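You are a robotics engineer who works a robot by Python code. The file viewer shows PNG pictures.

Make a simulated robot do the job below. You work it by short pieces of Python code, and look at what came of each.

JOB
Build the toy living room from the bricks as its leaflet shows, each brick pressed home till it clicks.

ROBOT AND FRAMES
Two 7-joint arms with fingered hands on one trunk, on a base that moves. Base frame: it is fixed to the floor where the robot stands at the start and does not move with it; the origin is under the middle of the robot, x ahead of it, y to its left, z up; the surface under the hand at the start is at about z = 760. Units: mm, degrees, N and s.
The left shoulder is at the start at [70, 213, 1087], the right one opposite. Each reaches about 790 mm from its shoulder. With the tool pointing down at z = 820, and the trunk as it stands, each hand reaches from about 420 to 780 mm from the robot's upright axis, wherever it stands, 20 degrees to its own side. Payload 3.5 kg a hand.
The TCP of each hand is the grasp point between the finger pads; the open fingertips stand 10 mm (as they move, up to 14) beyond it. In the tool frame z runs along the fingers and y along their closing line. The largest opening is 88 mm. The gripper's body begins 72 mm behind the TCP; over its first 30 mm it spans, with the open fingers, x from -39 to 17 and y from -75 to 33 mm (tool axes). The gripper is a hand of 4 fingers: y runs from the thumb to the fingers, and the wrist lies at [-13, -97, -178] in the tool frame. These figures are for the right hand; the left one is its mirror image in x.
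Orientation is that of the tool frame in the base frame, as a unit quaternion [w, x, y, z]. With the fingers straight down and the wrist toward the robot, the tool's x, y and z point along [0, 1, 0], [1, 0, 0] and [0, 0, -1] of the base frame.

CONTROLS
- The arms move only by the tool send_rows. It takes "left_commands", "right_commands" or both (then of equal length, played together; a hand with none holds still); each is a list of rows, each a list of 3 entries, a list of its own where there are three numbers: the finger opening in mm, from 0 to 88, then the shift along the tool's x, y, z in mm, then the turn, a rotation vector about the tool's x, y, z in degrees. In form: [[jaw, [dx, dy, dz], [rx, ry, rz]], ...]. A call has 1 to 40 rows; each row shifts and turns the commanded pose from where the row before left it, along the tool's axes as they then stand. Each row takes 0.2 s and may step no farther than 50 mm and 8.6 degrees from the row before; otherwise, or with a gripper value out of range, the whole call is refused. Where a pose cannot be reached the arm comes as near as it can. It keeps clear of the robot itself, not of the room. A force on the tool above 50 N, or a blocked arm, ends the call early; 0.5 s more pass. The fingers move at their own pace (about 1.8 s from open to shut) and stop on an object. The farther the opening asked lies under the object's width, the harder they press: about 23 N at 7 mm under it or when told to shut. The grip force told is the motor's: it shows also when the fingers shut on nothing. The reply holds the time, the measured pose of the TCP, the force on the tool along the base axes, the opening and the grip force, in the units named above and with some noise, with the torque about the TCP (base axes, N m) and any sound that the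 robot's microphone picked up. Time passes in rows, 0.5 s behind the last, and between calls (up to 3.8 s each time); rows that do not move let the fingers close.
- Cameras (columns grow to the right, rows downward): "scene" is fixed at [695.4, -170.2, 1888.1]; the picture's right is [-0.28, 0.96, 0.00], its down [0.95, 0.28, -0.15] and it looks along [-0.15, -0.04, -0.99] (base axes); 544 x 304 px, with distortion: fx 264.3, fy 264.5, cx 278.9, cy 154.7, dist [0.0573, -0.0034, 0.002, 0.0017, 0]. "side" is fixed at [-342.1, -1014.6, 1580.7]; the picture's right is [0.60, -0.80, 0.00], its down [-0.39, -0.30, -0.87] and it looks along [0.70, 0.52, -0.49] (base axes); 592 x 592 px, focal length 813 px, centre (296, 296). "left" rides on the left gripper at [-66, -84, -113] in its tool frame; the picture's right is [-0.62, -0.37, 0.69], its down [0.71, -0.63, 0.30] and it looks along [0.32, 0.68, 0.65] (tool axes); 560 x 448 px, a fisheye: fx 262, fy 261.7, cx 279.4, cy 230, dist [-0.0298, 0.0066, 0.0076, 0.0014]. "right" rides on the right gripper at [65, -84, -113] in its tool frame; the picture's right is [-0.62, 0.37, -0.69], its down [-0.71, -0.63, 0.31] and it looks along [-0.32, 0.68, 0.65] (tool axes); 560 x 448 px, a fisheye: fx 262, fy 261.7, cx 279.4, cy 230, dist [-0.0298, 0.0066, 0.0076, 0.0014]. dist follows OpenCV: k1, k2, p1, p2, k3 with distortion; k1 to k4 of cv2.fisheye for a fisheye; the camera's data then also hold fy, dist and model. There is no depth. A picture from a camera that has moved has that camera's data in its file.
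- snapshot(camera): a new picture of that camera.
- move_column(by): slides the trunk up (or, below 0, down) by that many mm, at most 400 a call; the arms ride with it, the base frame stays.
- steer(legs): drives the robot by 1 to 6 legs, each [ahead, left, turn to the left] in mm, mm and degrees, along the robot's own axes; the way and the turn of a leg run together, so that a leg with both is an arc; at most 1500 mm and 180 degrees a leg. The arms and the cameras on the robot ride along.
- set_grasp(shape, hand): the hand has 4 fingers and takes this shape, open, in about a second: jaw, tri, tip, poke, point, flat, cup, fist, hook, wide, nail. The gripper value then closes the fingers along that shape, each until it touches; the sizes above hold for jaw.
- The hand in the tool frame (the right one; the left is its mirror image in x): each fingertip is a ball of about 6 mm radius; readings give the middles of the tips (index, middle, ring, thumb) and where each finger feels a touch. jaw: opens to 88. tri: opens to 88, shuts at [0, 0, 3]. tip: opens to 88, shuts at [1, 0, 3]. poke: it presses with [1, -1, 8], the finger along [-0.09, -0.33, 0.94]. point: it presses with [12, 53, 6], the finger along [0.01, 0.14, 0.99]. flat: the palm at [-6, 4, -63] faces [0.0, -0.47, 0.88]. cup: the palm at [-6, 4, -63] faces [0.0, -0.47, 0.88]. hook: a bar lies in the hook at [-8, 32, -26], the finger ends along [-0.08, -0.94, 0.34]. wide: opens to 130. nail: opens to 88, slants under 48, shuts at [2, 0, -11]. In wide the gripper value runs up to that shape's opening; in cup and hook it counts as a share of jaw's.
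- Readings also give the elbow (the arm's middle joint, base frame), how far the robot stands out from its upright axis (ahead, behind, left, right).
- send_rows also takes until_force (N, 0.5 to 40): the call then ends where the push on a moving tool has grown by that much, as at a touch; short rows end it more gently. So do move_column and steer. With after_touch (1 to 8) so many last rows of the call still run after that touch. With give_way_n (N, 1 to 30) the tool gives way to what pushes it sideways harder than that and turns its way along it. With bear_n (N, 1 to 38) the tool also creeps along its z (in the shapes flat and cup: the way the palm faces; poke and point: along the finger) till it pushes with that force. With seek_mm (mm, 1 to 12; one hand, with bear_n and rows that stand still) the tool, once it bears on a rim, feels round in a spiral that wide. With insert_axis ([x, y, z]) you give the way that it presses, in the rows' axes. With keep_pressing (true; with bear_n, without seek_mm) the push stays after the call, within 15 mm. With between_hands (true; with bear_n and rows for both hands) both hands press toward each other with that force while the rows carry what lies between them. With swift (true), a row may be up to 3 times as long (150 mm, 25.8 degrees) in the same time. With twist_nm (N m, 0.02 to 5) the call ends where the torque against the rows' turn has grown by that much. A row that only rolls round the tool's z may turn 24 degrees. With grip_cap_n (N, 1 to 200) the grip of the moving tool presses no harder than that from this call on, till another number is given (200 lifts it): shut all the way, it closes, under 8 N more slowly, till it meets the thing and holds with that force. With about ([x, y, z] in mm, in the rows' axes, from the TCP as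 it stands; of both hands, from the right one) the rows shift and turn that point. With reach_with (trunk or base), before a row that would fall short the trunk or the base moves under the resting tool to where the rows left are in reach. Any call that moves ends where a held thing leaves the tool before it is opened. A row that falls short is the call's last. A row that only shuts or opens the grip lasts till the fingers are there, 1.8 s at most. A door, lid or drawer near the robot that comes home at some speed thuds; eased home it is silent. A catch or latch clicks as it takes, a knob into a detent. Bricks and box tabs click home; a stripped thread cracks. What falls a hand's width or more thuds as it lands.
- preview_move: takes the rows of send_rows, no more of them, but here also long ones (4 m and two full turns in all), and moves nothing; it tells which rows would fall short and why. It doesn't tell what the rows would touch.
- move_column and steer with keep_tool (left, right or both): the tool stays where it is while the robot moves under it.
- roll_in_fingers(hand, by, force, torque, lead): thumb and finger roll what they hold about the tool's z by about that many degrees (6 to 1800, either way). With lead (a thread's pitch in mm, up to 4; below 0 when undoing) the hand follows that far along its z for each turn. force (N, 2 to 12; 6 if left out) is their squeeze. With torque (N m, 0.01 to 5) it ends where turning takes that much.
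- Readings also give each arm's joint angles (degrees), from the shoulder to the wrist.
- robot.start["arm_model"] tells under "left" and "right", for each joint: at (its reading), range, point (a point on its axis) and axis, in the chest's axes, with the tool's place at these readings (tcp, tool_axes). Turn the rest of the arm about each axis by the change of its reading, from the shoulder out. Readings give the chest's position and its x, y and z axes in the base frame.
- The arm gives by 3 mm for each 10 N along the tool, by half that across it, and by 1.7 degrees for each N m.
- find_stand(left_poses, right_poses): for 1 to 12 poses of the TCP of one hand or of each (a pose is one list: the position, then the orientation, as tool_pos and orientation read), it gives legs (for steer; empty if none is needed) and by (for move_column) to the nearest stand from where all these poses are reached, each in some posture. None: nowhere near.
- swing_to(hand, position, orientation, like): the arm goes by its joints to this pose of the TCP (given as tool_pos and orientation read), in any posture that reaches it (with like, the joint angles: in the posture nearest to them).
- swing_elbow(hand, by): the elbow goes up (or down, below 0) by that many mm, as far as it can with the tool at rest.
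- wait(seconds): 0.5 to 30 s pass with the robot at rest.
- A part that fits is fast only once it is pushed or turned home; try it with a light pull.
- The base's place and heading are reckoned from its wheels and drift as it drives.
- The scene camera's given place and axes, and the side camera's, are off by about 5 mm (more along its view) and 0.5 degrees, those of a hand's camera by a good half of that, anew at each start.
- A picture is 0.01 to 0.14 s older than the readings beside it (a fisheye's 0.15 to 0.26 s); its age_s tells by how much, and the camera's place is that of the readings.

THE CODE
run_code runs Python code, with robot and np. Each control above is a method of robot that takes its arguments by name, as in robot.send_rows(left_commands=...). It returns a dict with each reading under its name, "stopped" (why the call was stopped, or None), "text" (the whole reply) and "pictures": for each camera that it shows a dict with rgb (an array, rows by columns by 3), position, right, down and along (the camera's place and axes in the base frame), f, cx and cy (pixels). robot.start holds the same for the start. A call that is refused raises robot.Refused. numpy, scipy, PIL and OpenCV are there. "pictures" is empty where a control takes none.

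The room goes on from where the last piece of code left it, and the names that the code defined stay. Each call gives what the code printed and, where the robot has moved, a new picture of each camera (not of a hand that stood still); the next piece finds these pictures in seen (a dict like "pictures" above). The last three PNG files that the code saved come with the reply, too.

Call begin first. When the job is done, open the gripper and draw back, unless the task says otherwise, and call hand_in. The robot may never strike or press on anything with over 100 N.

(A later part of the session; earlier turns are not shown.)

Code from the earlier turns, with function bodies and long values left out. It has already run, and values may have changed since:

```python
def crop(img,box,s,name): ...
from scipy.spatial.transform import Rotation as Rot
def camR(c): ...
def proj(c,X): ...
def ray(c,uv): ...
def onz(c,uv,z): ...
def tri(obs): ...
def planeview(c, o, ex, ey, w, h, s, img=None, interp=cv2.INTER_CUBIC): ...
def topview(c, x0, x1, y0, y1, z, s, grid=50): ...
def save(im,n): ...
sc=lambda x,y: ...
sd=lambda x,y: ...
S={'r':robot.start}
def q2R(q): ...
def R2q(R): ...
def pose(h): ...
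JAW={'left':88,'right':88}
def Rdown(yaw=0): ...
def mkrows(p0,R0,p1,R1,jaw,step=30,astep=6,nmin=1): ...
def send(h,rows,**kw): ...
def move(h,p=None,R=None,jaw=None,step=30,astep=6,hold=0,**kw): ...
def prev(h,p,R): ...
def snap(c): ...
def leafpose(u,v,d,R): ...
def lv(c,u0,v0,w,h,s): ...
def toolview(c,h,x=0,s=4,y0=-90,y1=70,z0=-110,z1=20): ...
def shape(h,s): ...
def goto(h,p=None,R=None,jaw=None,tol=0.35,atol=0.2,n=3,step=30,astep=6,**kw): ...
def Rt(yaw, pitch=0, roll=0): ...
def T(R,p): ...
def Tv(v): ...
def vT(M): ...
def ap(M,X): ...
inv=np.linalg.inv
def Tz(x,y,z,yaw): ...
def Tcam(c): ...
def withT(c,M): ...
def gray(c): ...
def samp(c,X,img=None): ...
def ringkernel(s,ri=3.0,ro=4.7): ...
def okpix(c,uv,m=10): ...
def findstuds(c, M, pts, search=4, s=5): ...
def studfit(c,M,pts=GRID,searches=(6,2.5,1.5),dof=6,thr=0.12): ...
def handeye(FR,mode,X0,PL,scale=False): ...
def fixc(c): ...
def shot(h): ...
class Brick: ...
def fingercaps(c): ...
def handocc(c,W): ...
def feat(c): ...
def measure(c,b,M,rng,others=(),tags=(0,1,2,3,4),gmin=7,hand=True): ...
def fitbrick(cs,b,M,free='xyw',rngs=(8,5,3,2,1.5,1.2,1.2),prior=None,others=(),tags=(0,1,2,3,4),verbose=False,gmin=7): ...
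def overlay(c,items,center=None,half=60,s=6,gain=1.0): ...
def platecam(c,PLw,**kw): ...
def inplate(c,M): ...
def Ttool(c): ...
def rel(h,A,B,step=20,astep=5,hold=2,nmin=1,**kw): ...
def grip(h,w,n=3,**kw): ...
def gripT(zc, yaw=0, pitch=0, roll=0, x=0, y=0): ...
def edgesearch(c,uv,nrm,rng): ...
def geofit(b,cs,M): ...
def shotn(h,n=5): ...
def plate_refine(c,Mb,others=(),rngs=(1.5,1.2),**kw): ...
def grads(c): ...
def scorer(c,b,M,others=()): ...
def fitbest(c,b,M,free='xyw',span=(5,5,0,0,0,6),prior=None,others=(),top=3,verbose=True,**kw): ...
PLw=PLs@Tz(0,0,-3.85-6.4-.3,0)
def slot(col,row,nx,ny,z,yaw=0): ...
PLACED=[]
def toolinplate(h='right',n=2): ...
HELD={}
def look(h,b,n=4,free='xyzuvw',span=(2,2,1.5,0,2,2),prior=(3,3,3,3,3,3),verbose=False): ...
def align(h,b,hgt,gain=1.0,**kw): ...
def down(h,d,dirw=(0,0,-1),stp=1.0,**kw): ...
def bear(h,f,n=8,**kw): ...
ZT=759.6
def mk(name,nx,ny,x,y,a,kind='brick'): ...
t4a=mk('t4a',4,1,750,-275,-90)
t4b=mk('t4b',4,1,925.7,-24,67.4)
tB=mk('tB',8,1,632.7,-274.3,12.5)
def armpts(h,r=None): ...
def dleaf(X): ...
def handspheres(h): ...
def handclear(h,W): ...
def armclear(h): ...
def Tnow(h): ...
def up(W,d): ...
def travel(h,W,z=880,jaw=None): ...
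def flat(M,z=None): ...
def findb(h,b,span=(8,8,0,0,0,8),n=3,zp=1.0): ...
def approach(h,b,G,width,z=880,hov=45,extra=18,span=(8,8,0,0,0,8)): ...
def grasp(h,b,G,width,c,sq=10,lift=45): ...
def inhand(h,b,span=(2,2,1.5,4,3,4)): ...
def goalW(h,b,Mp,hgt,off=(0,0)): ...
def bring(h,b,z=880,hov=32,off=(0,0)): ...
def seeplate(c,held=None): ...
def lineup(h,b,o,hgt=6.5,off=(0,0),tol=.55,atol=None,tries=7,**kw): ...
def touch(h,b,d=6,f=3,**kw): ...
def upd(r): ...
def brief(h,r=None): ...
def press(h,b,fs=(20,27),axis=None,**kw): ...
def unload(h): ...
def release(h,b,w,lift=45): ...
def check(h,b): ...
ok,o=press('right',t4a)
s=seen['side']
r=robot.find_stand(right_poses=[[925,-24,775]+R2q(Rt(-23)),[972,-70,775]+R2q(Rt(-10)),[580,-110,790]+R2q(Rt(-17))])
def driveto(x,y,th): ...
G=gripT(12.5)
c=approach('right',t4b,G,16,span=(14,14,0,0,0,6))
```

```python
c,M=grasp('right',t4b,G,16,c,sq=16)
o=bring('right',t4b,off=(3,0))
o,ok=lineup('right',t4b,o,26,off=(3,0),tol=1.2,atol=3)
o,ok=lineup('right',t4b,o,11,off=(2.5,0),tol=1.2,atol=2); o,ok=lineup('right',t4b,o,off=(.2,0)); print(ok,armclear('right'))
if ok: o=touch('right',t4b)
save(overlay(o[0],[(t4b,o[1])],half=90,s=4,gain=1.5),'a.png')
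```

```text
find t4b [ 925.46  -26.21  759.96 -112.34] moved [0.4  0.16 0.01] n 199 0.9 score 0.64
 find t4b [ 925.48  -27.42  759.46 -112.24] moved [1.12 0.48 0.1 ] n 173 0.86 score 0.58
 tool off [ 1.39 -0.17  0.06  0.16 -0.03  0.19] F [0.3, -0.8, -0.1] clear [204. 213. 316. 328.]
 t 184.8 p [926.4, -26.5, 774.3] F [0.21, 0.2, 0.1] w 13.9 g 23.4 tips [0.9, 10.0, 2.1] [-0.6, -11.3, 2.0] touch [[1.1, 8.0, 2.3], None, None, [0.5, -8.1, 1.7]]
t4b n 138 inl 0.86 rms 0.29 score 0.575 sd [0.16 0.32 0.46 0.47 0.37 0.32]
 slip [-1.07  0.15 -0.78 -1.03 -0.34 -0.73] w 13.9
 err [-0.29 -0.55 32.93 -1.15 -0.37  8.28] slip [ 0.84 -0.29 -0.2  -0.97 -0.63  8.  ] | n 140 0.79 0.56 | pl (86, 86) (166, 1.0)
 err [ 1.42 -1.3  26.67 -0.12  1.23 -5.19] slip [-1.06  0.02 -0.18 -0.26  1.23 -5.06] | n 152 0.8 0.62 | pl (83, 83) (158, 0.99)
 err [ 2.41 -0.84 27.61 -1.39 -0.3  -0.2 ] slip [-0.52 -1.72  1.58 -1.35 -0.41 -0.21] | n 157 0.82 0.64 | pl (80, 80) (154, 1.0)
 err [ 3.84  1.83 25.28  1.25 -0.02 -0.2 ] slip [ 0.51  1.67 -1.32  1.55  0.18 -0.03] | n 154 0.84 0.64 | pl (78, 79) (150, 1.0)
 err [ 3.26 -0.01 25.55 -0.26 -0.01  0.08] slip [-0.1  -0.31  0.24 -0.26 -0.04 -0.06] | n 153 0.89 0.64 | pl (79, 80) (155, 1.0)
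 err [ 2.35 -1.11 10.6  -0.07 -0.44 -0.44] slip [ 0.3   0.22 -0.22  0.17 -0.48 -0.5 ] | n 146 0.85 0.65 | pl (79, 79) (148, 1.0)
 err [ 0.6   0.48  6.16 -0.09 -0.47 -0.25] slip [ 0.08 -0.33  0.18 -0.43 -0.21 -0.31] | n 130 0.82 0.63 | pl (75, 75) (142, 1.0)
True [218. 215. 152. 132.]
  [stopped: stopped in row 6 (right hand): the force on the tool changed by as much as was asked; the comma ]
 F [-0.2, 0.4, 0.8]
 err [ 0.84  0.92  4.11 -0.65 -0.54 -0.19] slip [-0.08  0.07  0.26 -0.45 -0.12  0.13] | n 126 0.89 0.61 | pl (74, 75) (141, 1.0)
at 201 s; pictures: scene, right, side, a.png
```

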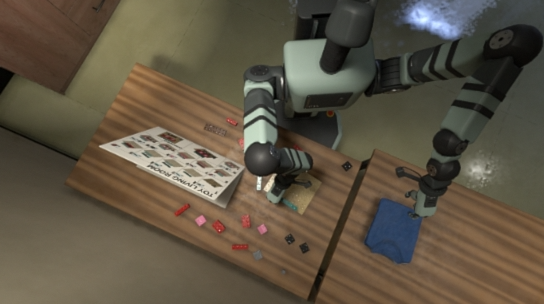

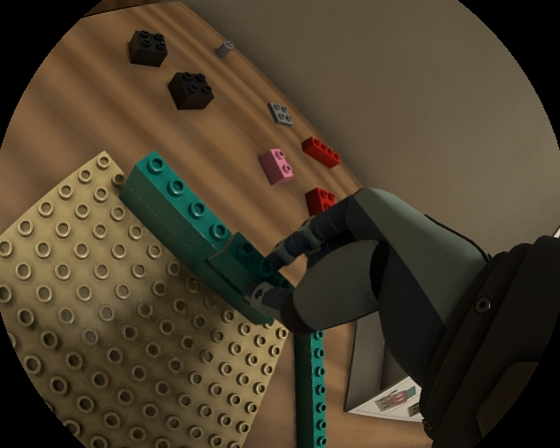

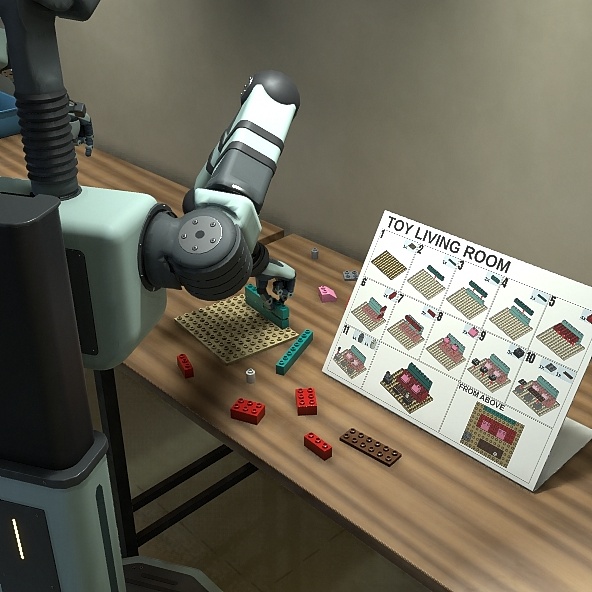

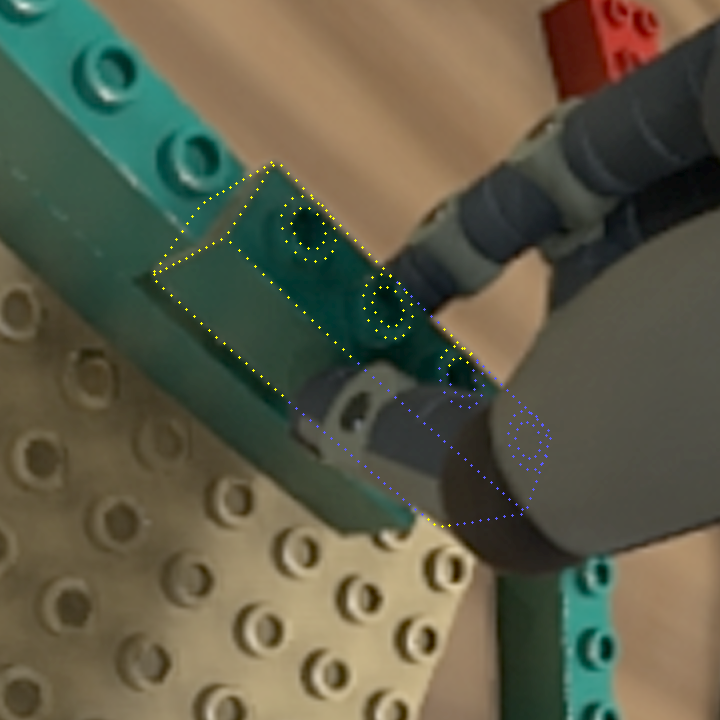

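```python
def settle(h,b,o,tries=6,tol=.5,**kw):
    for i in range(tries):
        c,M,Mp,err=o; atol=np.degrees(.7/max(b.half)); yawok=abs(err[5])<atol or b.kind=='round'
        if abs(err[:2]).max()<tol and yawok and err[2]<4.4: return o,True
        F=S['r'].get(h+'_mean force',S['r'][h+'_contact_force'])[2]
        A=Ttool(c); hg=min(err[2],3.9)+(-.3 if F<1.5 else (0 if F<4 else .8)); rel(h,A,goalW(h,b,Mp,hg),nmin=2,astep=1.5); print('  F',S['r'].get(h+'_mean force'))
        o=look(h,b,**kw)
    return o,False
o,ok=settle('right',t4b,o)
if ok:
    ok,o=press('right',t4b)
    if ok: c,M=release('right',t4b,30)
```

```text
F [1.0, -0.34, 1.75]
 err [ 0.67  0.23  3.2   1.19 -0.86 -0.7 ] slip [ 0.47  0.51 -0.22  1.28 -0.91 -0.54] | n 123 0.85 0.62 | pl (75, 75) (141, 0.99)
  F [0.2, 0.4, 1.28]
 err [ 0.4   0.45  2.91  0.23 -0.48 -0.35] slip [-0.11  0.04 -0.2  -0.18 -0.57 -0.37] | n 125 0.82 0.62 | pl (75, 75) (141, 1.0)
  HEARD click 204.5
 t 204.5 p [700.0, -177.8, 798.4] F [-1.41, -0.6, 14.62] w 14.7 g 22.9 tips [1.2, 9.1, 1.9] [0.3, -11.4, 0.9] touch [[0.5, 7.8, 1.2], None, None, [-0.4, -7.5, 0.9]]
 err [ 1.46  0.89 -0.83  0.52 -2.08 -1.86] slip [ 2.08  0.53  1.89  0.53 -1.91 -1.5 ] | n 93 0.77 0.6 | pl (74, 75) (133, 0.99)
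  unload F [-1.88, -0.5, 12.49]
  unload F [-0.55, -0.16, 6.6]
  unload F [-0.21, 0.57, 1.36]
t4b n 120 inl 0.84 rms 0.28 score 0.657 sd [0.53 0.66 1.03 0.79 1.05 0.67]
 SEAT t4b [-0.5  -0.9   1.23 -1.01 -0.11 -0.07] plate [ 640.21 -128.26  758.6  -107.  ] (88, 89) (158, 0.99)
at 212 s; pictures: scene, right, side
```

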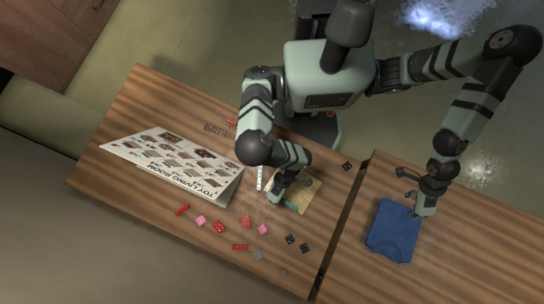

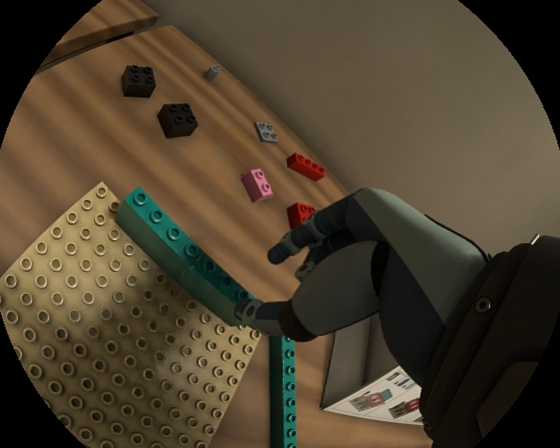

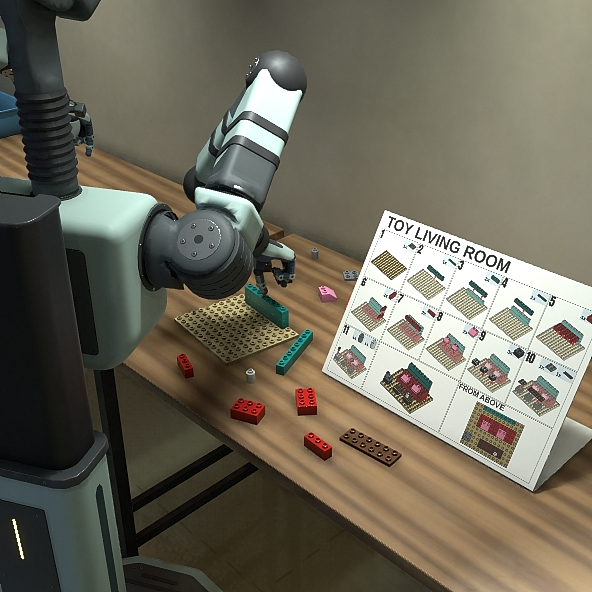

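```python
G=gripT(12.5); tB.M=Tz(632.7,-275.5,ZT,12.5-180); W=tB.M@G; print(W[:3,1],handclear('right',W),handclear('right',up(W,100)))
prev('right',up(W,45)[:3,3],W[:3,:3]); print(S['r']['right_joint angles'])
```

```text
[ 0.22 -0.98  0.  ] 23.977654993183116 49.29261591068615
every row is in reach
right fingertips at the last pose, as now bent (base frame): [[638.0, -298.0, 818.0], [626.0, -276.0, 860.0], [612.0, -276.0, 867.0], [629.0, -256.0, 818.0]]
[130.9, 7.2, 39.1, 132.4, 64.9, 15.3, 60.0]
at 212 s; pictures: scene, side
```

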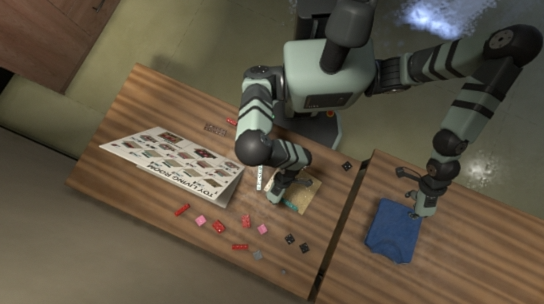

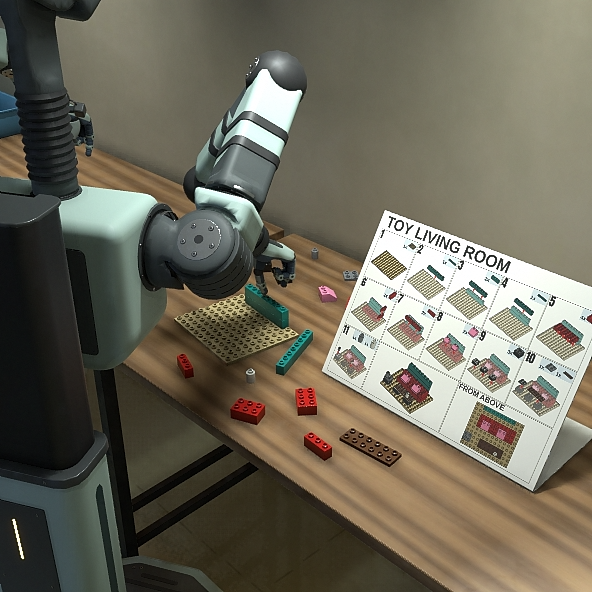

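```python
move('right',[740,-80,930],Rt(-10))
move('left',[560,330,1040],Rt(20))
driveto(125,-30,-5)
c=approach('right',tB,G,16)
print(S['r']['right_joint angles'])
save(overlay(c,[(tB,tB.M)],half=100,s=3,gain=1.5),'a.png')
```

```text
base [126.6, -35.0, -4.8] R [616.8, -175.9, 929.8] L [622.7, 272.0, 1039.9] clear [409. 349. 248. 156.] [668. 700. 659. 609.]
 clear [322. 230. 129.  34.]
 find tB [ 634.69 -273.23  759.51 -167.57] moved [-2.43 -1.79 -0.07] n 358 0.84 score 0.71
[119.3, -2.4, 30.0, 91.3, 65.4, -14.5, 62.6]
at 222 s; pictures: scene, right, left, side, a.png
```

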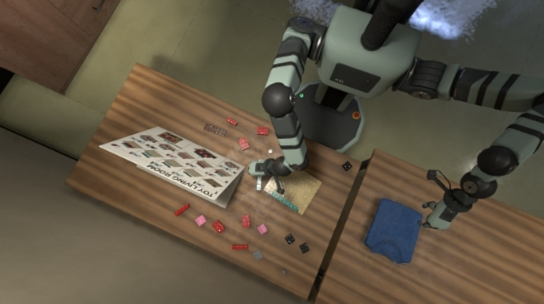

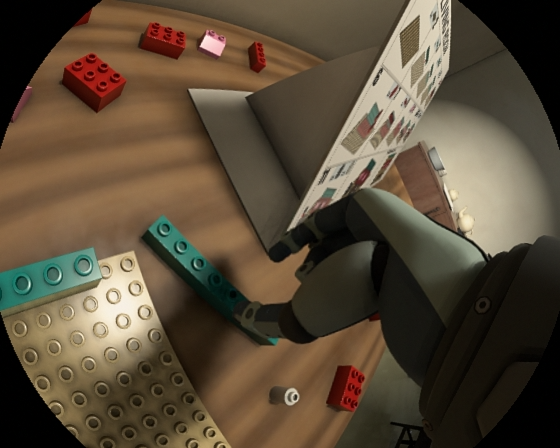

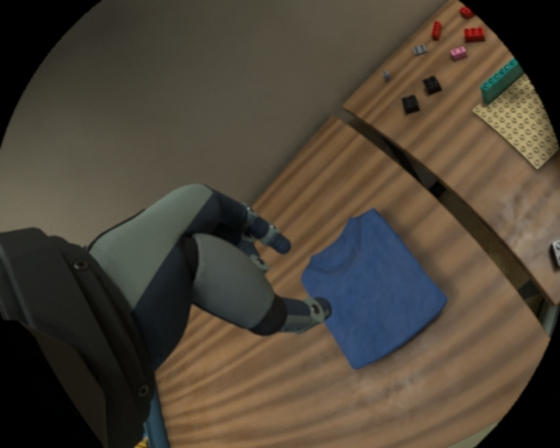

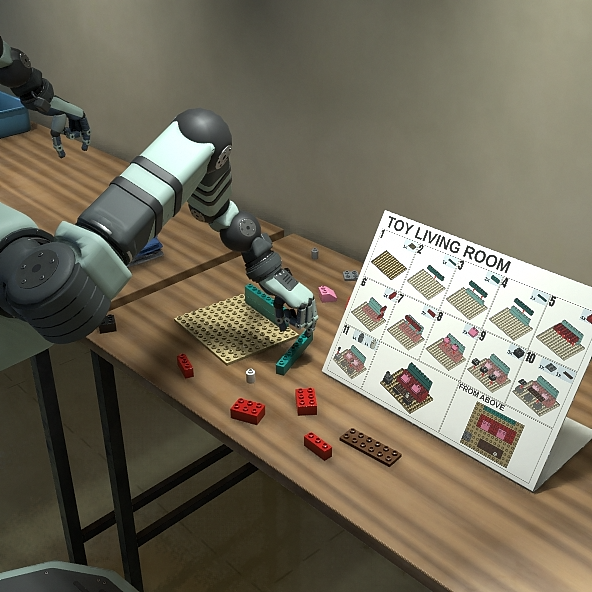

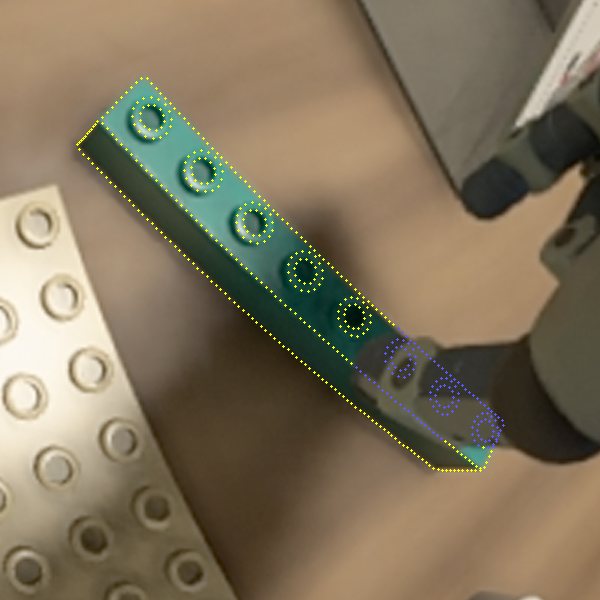

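```python
c,M=grasp('right',tB,G,16,c,sq=16)
o=bring('right',tB,z=890)
o,ok=lineup('right',tB,o,12,tol=1.2,atol=2,span=(2,2,1.5,0,2,4)); o,ok=lineup('right',tB,o,span=(2,2,1.5,0,0,4)); print(ok,armclear('right'))
if ok:
    o=touch('right',tB); o,ok=settle('right',tB,o,span=(2,2,1.5,0,0,4))
save(overlay(o[0],[(tB,o[1])],half=100,s=3,gain=1.5),'a.png'); print(ok)
```

```text
find tB [ 634.12 -272.77  760.15 -167.48] moved [ 0.46 -0.57  0.09] n 298 0.77 score 0.71
 find tB [ 634.99 -271.66  759.02 -167.37] moved [-1.09 -0.9   0.11] n 277 0.74 score 0.7
 tool off [ 0.51  0.37  1.02  0.16 -0.44  0.23] F [0.0, 0.0, -0.4] clear [296. 212. 114.  26.]
 t 227.1 p [635.7, -272.6, 773.2] F [-0.07, -0.09, -0.02] w 13.5 g 23.1 tips [0.8, 10.7, 1.6] [-0.4, -10.8, 1.3] touch [[0.3, 8.5, 2.4], None, None, [0.4, -8.0, 2.2]]
tB n 282 inl 0.8 rms 0.32 score 0.744 sd [0.07 0.13 0.2  0.25 0.18 0.11]
 slip [-0.14  0.75  0.13 -1.5  -0.76  0.92] w 13.5
 err [ 3.03  0.62 30.39  0.31 -0.19 -0.67] slip [-0.12 -0.33 -0.17  0.24  0.02 -0.42] | n 283 0.86 0.74 | pl (86, 87) (168, 1.0)
 err [ 0.63  1.69 12.34  0.41  0.41 -0.21] slip [-0.04  0.    0.07  0.15  0.02 -0.02] | n 278 0.88 0.73 | pl (83, 83) (159, 0.97)
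 err [-0.31 -0.19 11.44 -0.02  0.07 -0.19] slip [-0.   -0.01  0.04  0.07  0.02  0.  ] | n 277 0.88 0.72 | pl (85, 85) (165, 0.96)
 err [ 0.74  0.05  7.07 -0.1  -0.01  0.34] slip [-0.02 -0.01 -0.01 -0.07  0.    0.  ] | n 278 0.86 0.72 | pl (84, 84) (165, 0.96)
 err [ 0.18 -0.2   6.39 -0.1   0.08 -0.17] slip [-0.08 -0.05  0.09  0.11  0.09  0.03] | n 279 0.85 0.73 | pl (84, 84) (165, 0.95)
True [341. 255. 187. 170.]
  [stopped: stopped in row 6 (right hand): the force on the tool changed by as much as was asked; the comma ]
 F [0.1, 0.3, 0.6]
 err [-0.17  0.24  3.43  0.62  0.24  0.09] slip [ 0.26 -0.11 -0.17  0.7   0.2   0.17] | n 278 0.87 0.71 | pl (80, 81) (161, 0.93)
True
at 240 s; pictures: scene, right, side, a.png
```

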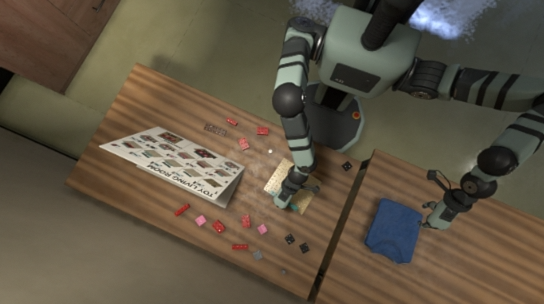

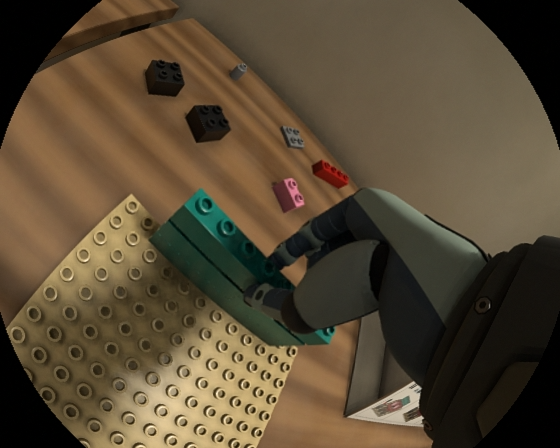

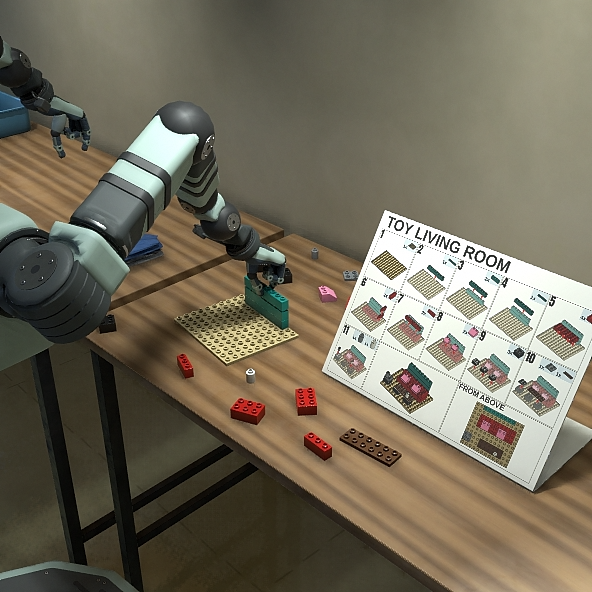

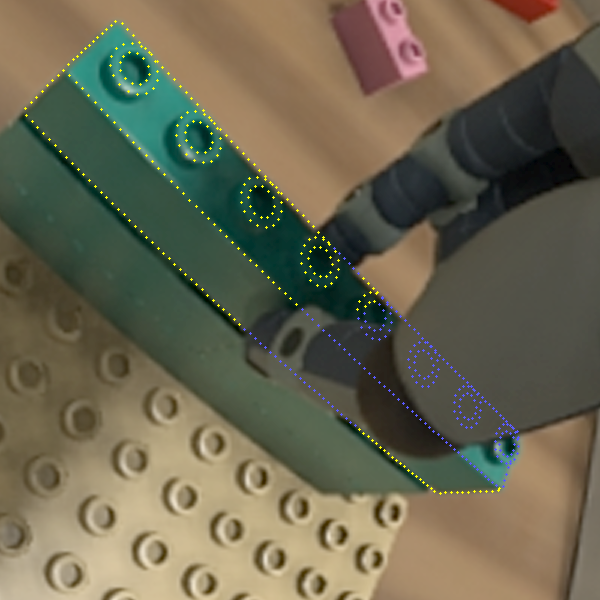

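```python
def meanF(h): r=S['r']; return np.array(r.get(h+'_mean force',r[h+'_contact_force']),float)
def wstep(h,d,n=2,hold=3,**kw):
    p,R=pose(h); return send(h,[[JAW[h],(R.T@np.array(d,float)/n).tolist(),[0,0,0]]]*n+[[JAW[h],[0,0,0],[0,0,0]]]*hold,**kw)
def press2(h,fmax=31,ff=(-.2,0),fdes=(0,0),dz=2.2,nmax=12):
    log=[]; tot=0
    for i in range(nmax):
        F=meanF(h); s=min(dz,max(.6,(fmax+1-F[2])*.35)); lat=.4*(F[:2]-np.array(fdes)*min(1,F[2]/10))+np.array(ff)*s
        r=wstep(h,[lat[0],lat[1],-s]); tot+=s; F=meanF(h); log.append(np.round(F,1).tolist())
        if r.get('heard') or r['stopped'] or F[2]>fmax: break
        if i>=3 and F[2]<max(l[2] for l in log)-4: print('  force fell'); break
    print(' press',log,'travel',round(tot,1)); return 'click' in (r.get('heard') or '')
def unload(h):
    for i in range(6):
        F=meanF(h)
        if abs(F[2])<2.5 and np.hypot(F[0],F[1])<1.6: break
        wstep(h,F*[.3,.3,.33]+[.06*F[2],0,0])
    print('  unloaded',i,meanF(h))
ok=press2('right',fdes=(1,-.3)); o=look('right',tB,span=(2,2,4,0,2,3))
if ok: c,M=release('right',tB,30)
```

```text
HEARD click 247.7
 press [[-0.8, -1.1, 3.1], [-0.4, -1.0, 6.6], [0.5, -0.2, 9.8], [0.5, 0.2, 12.6], [1.3, 0.0, 15.5], [0.4, 0.2, 18.5], [1.6, -0.9, 18.4]] travel 15.4
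 err [-0.24 -0.1   0.46  1.08  0.17  0.15] slip [-0.15  0.74  2.46 -0.39 -0.31  0.22] | n 215 0.83 0.59 | pl (81, 81) (155, 0.97)
  unloaded 3 [ 0.22 -0.17  2.17]
tB n 242 inl 0.89 rms 0.23 score 0.685 sd [0.11 0.19 0.29 0.52 0.25 0.14]
 SEAT tB [-0.47 -0.42  0.45 -0.24  0.09  0.15] plate [ 638.8  -126.59  758.85 -106.71] (91, 93) (191, 1.0)
at 256 s; pictures: scene, right, side
```

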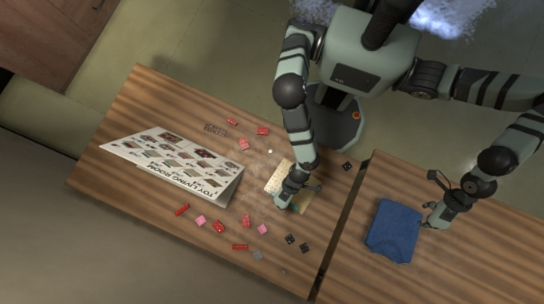

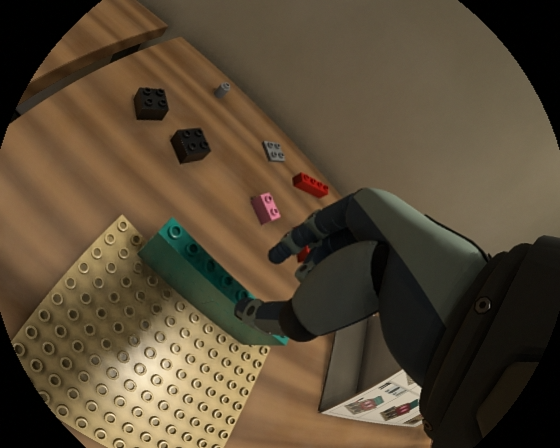

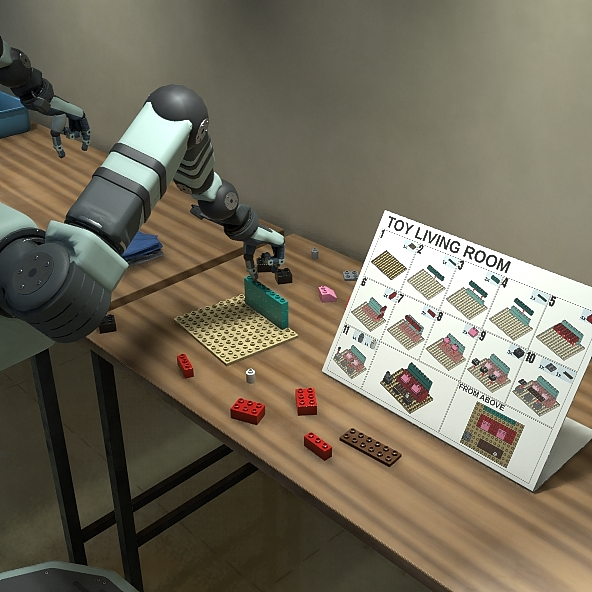

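```python
r1=mk('r1',2,3,447,-320,12); r2=mk('r2',2,3,526,-382,37-90); r3=mk('r3',2,3,831,-272,21-90); r4=mk('r4',2,3,883,-373,-30)
r2.goal=slot(8,2,2,3,0); r1.goal=slot(6,2,2,3,0); r3.goal=slot(4,2,2,3,0); r4.goal=slot(2,2,2,3,0)
G=gripT(13.5,pitch=-4); print(ap(G,[[0,27,2.6],[0,-28,2.6],[-13,-97,-178]]))
G=gripT(13.5,pitch=4); print(ap(G,[[0,27,2.6],[0,-28,2.6],[-13,-97,-178]]))
W=r2.M@G; print(handclear('right',W)); prev('right',up(W,45)[:3,3],W[:3,:3])
```

```text
[[   0.     27.53   15.43]
 [  -0.    -27.33   11.59]
 [  13.   -108.76  186.94]]
[[  0.    27.53  11.57]
 [ -0.   -27.33  15.41]
 [ 13.   -83.57 200.38]]
46.32328193237984
every row is in reach
right fingertips at the last pose, as now bent (base frame): [[544.0, -370.0, 817.0], [530.0, -389.0, 860.0], [537.0, -401.0, 868.0], [509.0, -396.0, 819.0]]
at 256 s; pictures: scene, side
```

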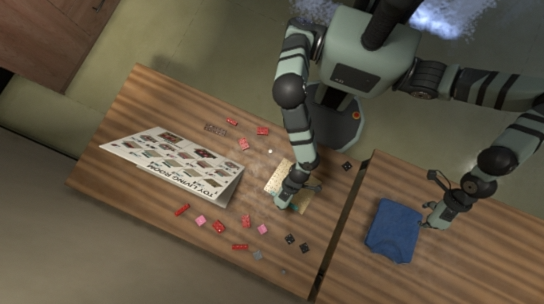

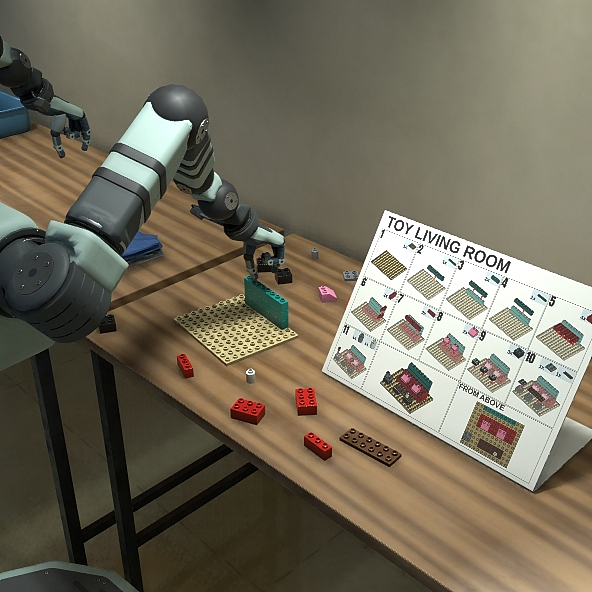

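```python
G=gripT(13.5,pitch=-4)
move('right',[560,-230,900],Rt(10))
c=approach('right',r2,G,48,extra=16)
save(overlay(c,[(r2,r2.M)],half=70,s=4,gain=1.5),'a.png')
c,M=grasp('right',r2,G,48,c,sq=14)
save(overlay(c,[(r2,M)],half=80,s=4,gain=1.5),'b.png')
print(ap(inv(HELD['right']),c['tips'][[0,3]]))
```

```text
clear [451. 253. 157.  72.]
 find r2 [ 527.89 -376.52  759.53  -48.61] moved [-3.23  4.81  4.39] n 306 0.88 score 0.66
 find r2 [ 527.33 -375.54  759.44  -48.54] moved [-1.12  0.23  0.06] n 272 0.8 score 0.61
 find r2 [ 526.95 -376.41  760.53  -48.51] moved [ 0.4  -0.87  0.03] n 237 0.8 score 0.57
 tool off [0.9  0.85 0.03 0.05 0.14 0.16] F [-0.6, 1.2, -0.1] clear [412. 222. 130.  53.]
 t 266.1 p [527.1, -374.8, 776.8] F [0.01, 0.05, 0.11] w 39.3 g 15.6 tips [-0.7, 26.3, 2.3] [1.4, -29.5, 3.4] touch [[-0.4, 22.8, 2.5], None, None, [0.2, -24.6, 3.3]]
r2 n 223 inl 0.91 rms 0.28 score 0.652 sd [0.18 0.3  0.33 0.33 0.24 0.18]
 slip [-0.46  0.15  0.02 -0.05 -0.16  1.8 ] w 39.2
[[ -1.33  25.95  12.88]
 [ -1.88 -28.18  11.29]]
at 268 s; pictures: scene, right, side, a.png, b.png
```

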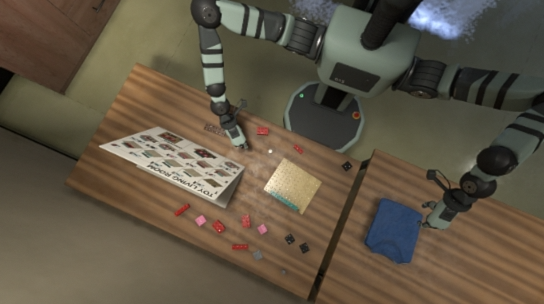

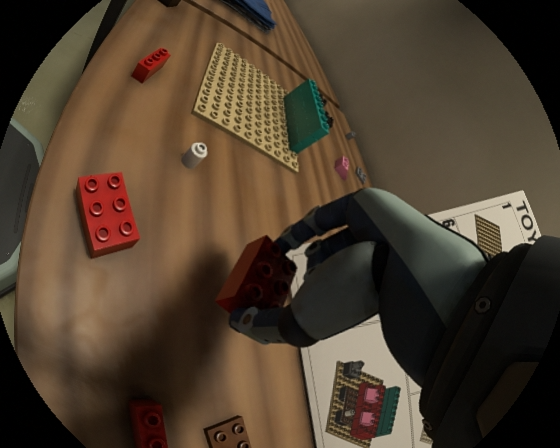

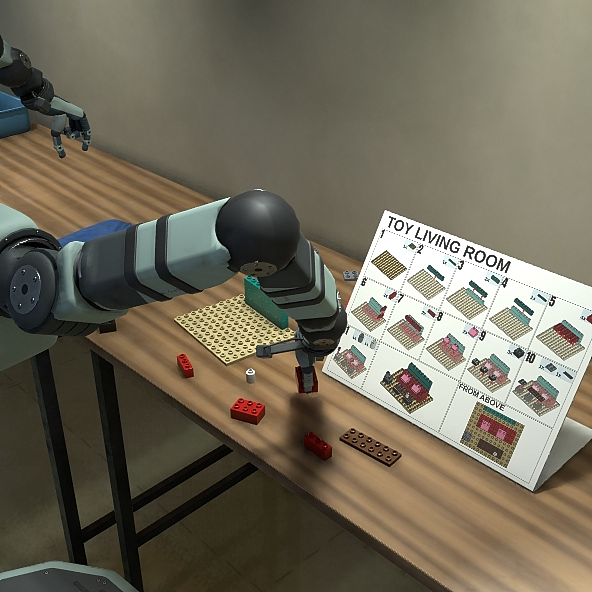

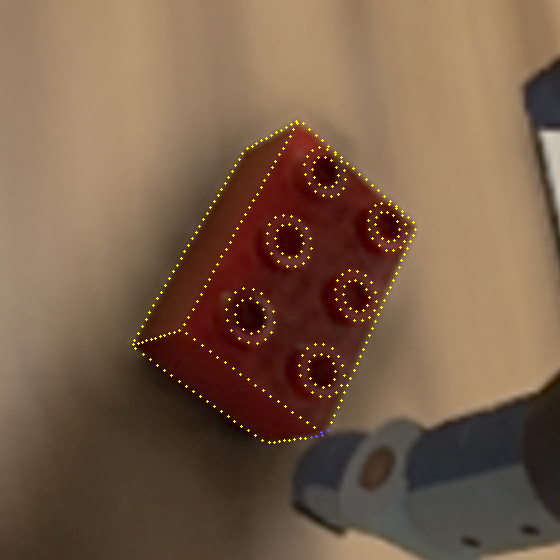

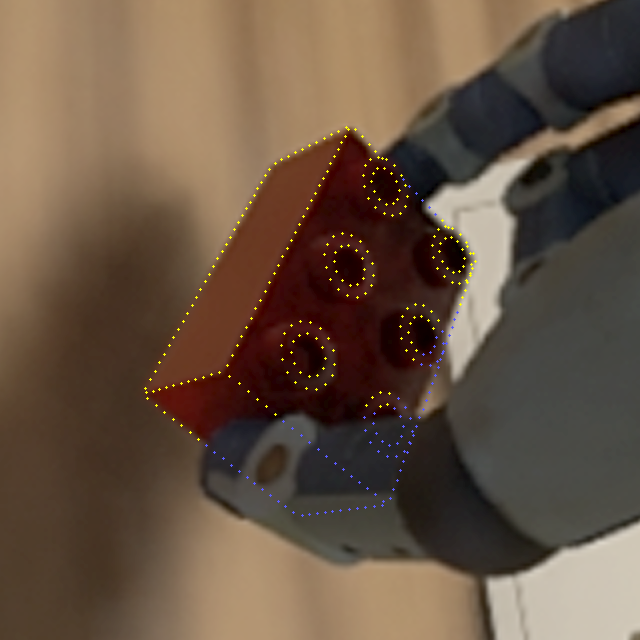

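```python
grip('right',28,4); brief('right')
move('right',[560,-230,890],Rt(10,-4))
o=bring('right',r2,z=880,hov=50,off=(0,-8))
o,ok=lineup('right',r2,o,25,off=(0,-6),tol=1.5,atol=3)
o,ok=lineup('right',r2,o,8,off=(0,-4),tol=1.2,atol=2); print(vT(PLw)); brief('right')
o,ok=lineup('right',r2,o); print(ok,vT(PLw)); brief('right')
print(ap(inv(HELD['right']),o[0]['tips'][[0,3]]))
save(overlay(o[0],[(r2,o[1])],half=90,s=4,gain=1.5),'a.png')
crop(snap('side')['rgb'],(210,230,330,370),6,'b.png')
```

```text
t 269.5 p [526.4, -375.9, 821.6] F [0.2, 0.06, -0.07] w 34.8 g 22.3 tips [-0.7, 25.3, 3.2] [6.1, -28.6, 3.2] touch [[-0.7, 23.3, 3.0], None, None, [6.1, -25.3, 1.9]]
 err [ 1.96 -7.47 49.44  0.61 -0.71 -2.31] slip [ 1.94  0.28  0.08  0.87 -0.86 -1.93] | n 206 0.85 0.6 | pl (97, 97) (264, 0.99)
 err [ 2.04 -5.38 24.73 -0.37  0.06  0.14] slip [ 0.09  0.19 -0.17  0.04 -0.01  0.14] | n 204 0.89 0.58 | pl (91, 91) (245, 1.0)
 err [-0.88 -6.53 25.44  0.32 -0.1   0.16] slip [ 0.06  0.14 -0.14  0.    0.04  0.04] | n 210 0.91 0.58 | pl (90, 91) (250, 1.0)
 err [-0.53 -2.64  7.03  0.37  0.94 -1.1 ] slip [-0.73  0.01 -0.28  0.42  0.77 -1.3 ] | n 209 0.81 0.56 | pl (86, 87) (225, 0.99)
 err [-0.29 -3.63  8.57  0.37  0.55 -0.43] slip [-0.14  0.08 -0.01  0.13  0.32  0.18] | n 212 0.79 0.56 | pl (90, 90) (230, 1.0)
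[ 638.32 -126.12  758.89   -0.31   -0.53 -106.75]
 t 279.0 p [645.1, -176.1, 791.0] F [0.11, 0.17, -0.02] w 34.6 g 21.1 tips [-0.7, 25.3, 3.2] [-0.6, -27.5, 2.9] touch [[-1.5, 23.1, 3.0], None, None, [0.1, -25.0, 3.4]]
 err [-0.45 -0.62  6.1  -0.51 -0.24 -0.11] slip [ 0.14 -0.01 -0.1  -0.12 -0.17 -0.19] | n 220 0.75 0.55 | pl (86, 87) (222, 1.0)
 err [ 0.8  -0.62  5.95 -0.36  0.04  0.16] slip [ 0.17  0.17 -0.27 -0.25  0.07  0.24] | n 211 0.79 0.54 | pl (87, 87) (220, 0.99)
 err [ 0.28 -0.38  7.64 -0.11 -0.82  0.27] slip [-0.03 -0.69  0.89 -0.42 -0.65  0.13] | n 209 0.76 0.55 | pl (86, 87) (216, 1.0)
True [ 639.71 -125.91  758.94   -0.36   -0.35 -106.71]
 t 281.3 p [650.1, -177.1, 789.5] F [-0.45, -0.41, -0.07] w 34.4 g 21.8 tips [-0.7, 25.3, 3.2] [-1.4, -27.7, 3.2] touch [[-0.8, 23.2, 2.9], None, None, [-0.8, -23.9, 3.3]]
[[ -1.43  26.5   14.44]
 [ -0.08 -26.39  11.36]]
at 281 s; pictures: scene, right, side, a.png, b.png
```

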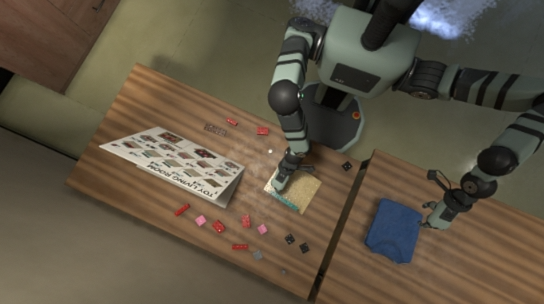

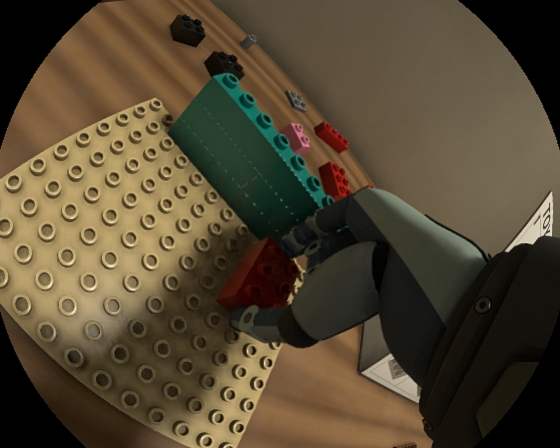

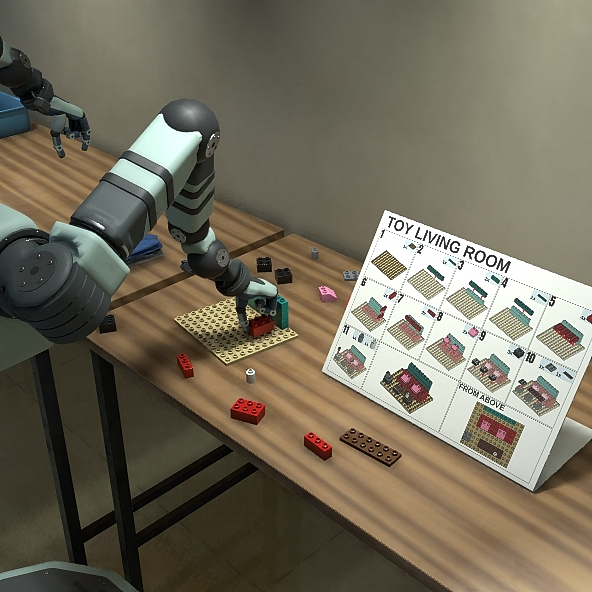

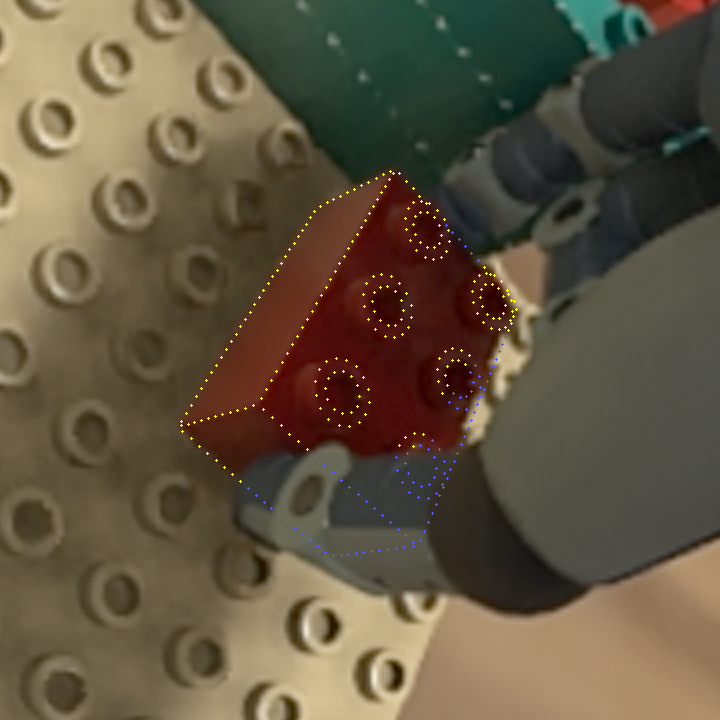

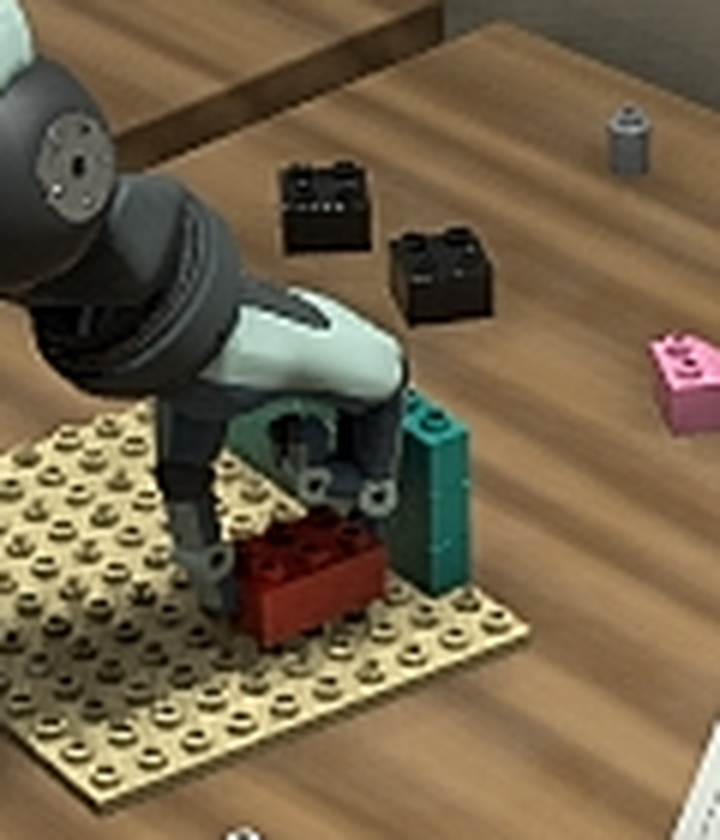

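```python
o=touch('right',r2); o,ok=settle('right',r2,o); print(ok)
if ok:
    ok=press2('right',fmax=24); brief('right'); o=look('right',r2,span=(2,2,4,0,2,3))
    if ok: unload('right')
```

```text
[stopped: stopped in row 6 (right hand): the force on the tool changed by as much as was asked; the comma ]
 F [1.2, -0.6, 2.0]
 err [ 0.53 -0.58  3.88 -0.32  0.49  1.91] slip [ 0.64  0.32 -0.03  0.06  1.26  1.7 ] | n 199 0.73 0.55 | pl (87, 87) (213, 1.0)
  F [-0.66, 0.23, 1.22]
 err [-0.09 -0.03  3.6  -0.01 -0.95 -0.28] slip [-0.21 -0.02 -0.02  0.21 -0.91 -0.46] | n 211 0.8 0.55 | pl (84, 85) (207, 1.0)
True
 press [[0.8, 0.0, 4.0], [-0.3, -0.5, 7.3], [-1.0, -0.1, 10.8], [0.2, -0.4, 13.2], [0.6, 0.3, 16.1], [0.8, 0.8, 20.1], [-0.2, 0.1, 22.4], [-0.5, 0.2, 24.4]] travel 15.8
 t 292.8 p [649.5, -174.0, 782.3] F [-0.46, 0.24, 24.43] w 35.4 g 22.2 tips [-0.7, 25.3, 3.2] [-0.9, -29.0, 2.1] touch [[-0.8, 23.7, 3.6], None, None, [0.3, -26.8, 4.5]]
 err [ 0.03  0.09  1.53  0.33 -5.21 -0.25] slip [ 0.82  0.28  1.67 -0.03 -4.53  0.03] | n 198 0.77 0.54 | pl (85, 85) (197, 0.98)
at 293 s; pictures: scene, right, side
```

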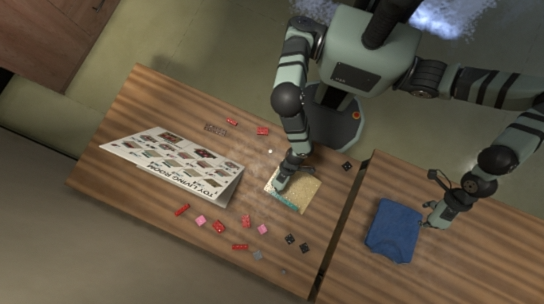

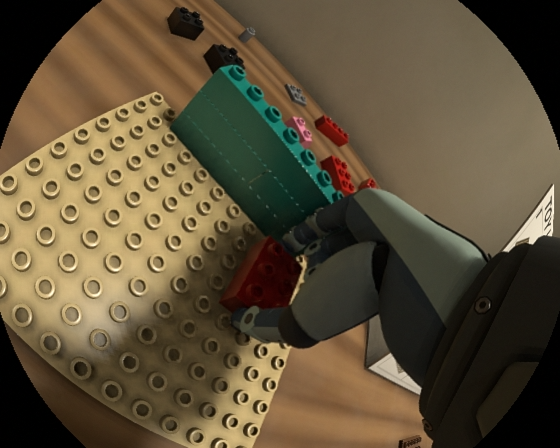

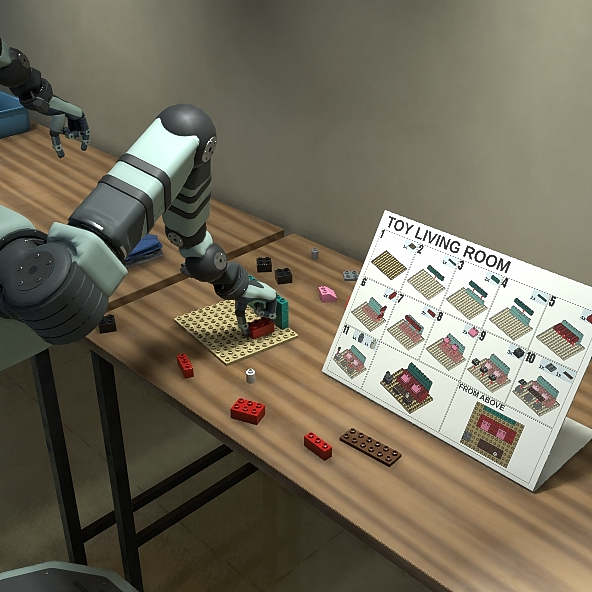

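```python
print(ap(inv(PLw@r2.goal)@Ttool(o[0]),o[0]['tips'][[0,3]]))
a=overlay(o[0],[(r2,o[1])],half=70,s=6,gain=1.8); save(a,'a.png')
crop(snap('side')['rgb'],(230,290,300,360),11,'b.png')
```

```text
[[ -2.2   26.05  14.35]
 [ -2.71 -28.22  12.21]]
at 293 s; pictures: a.png, b.png
```

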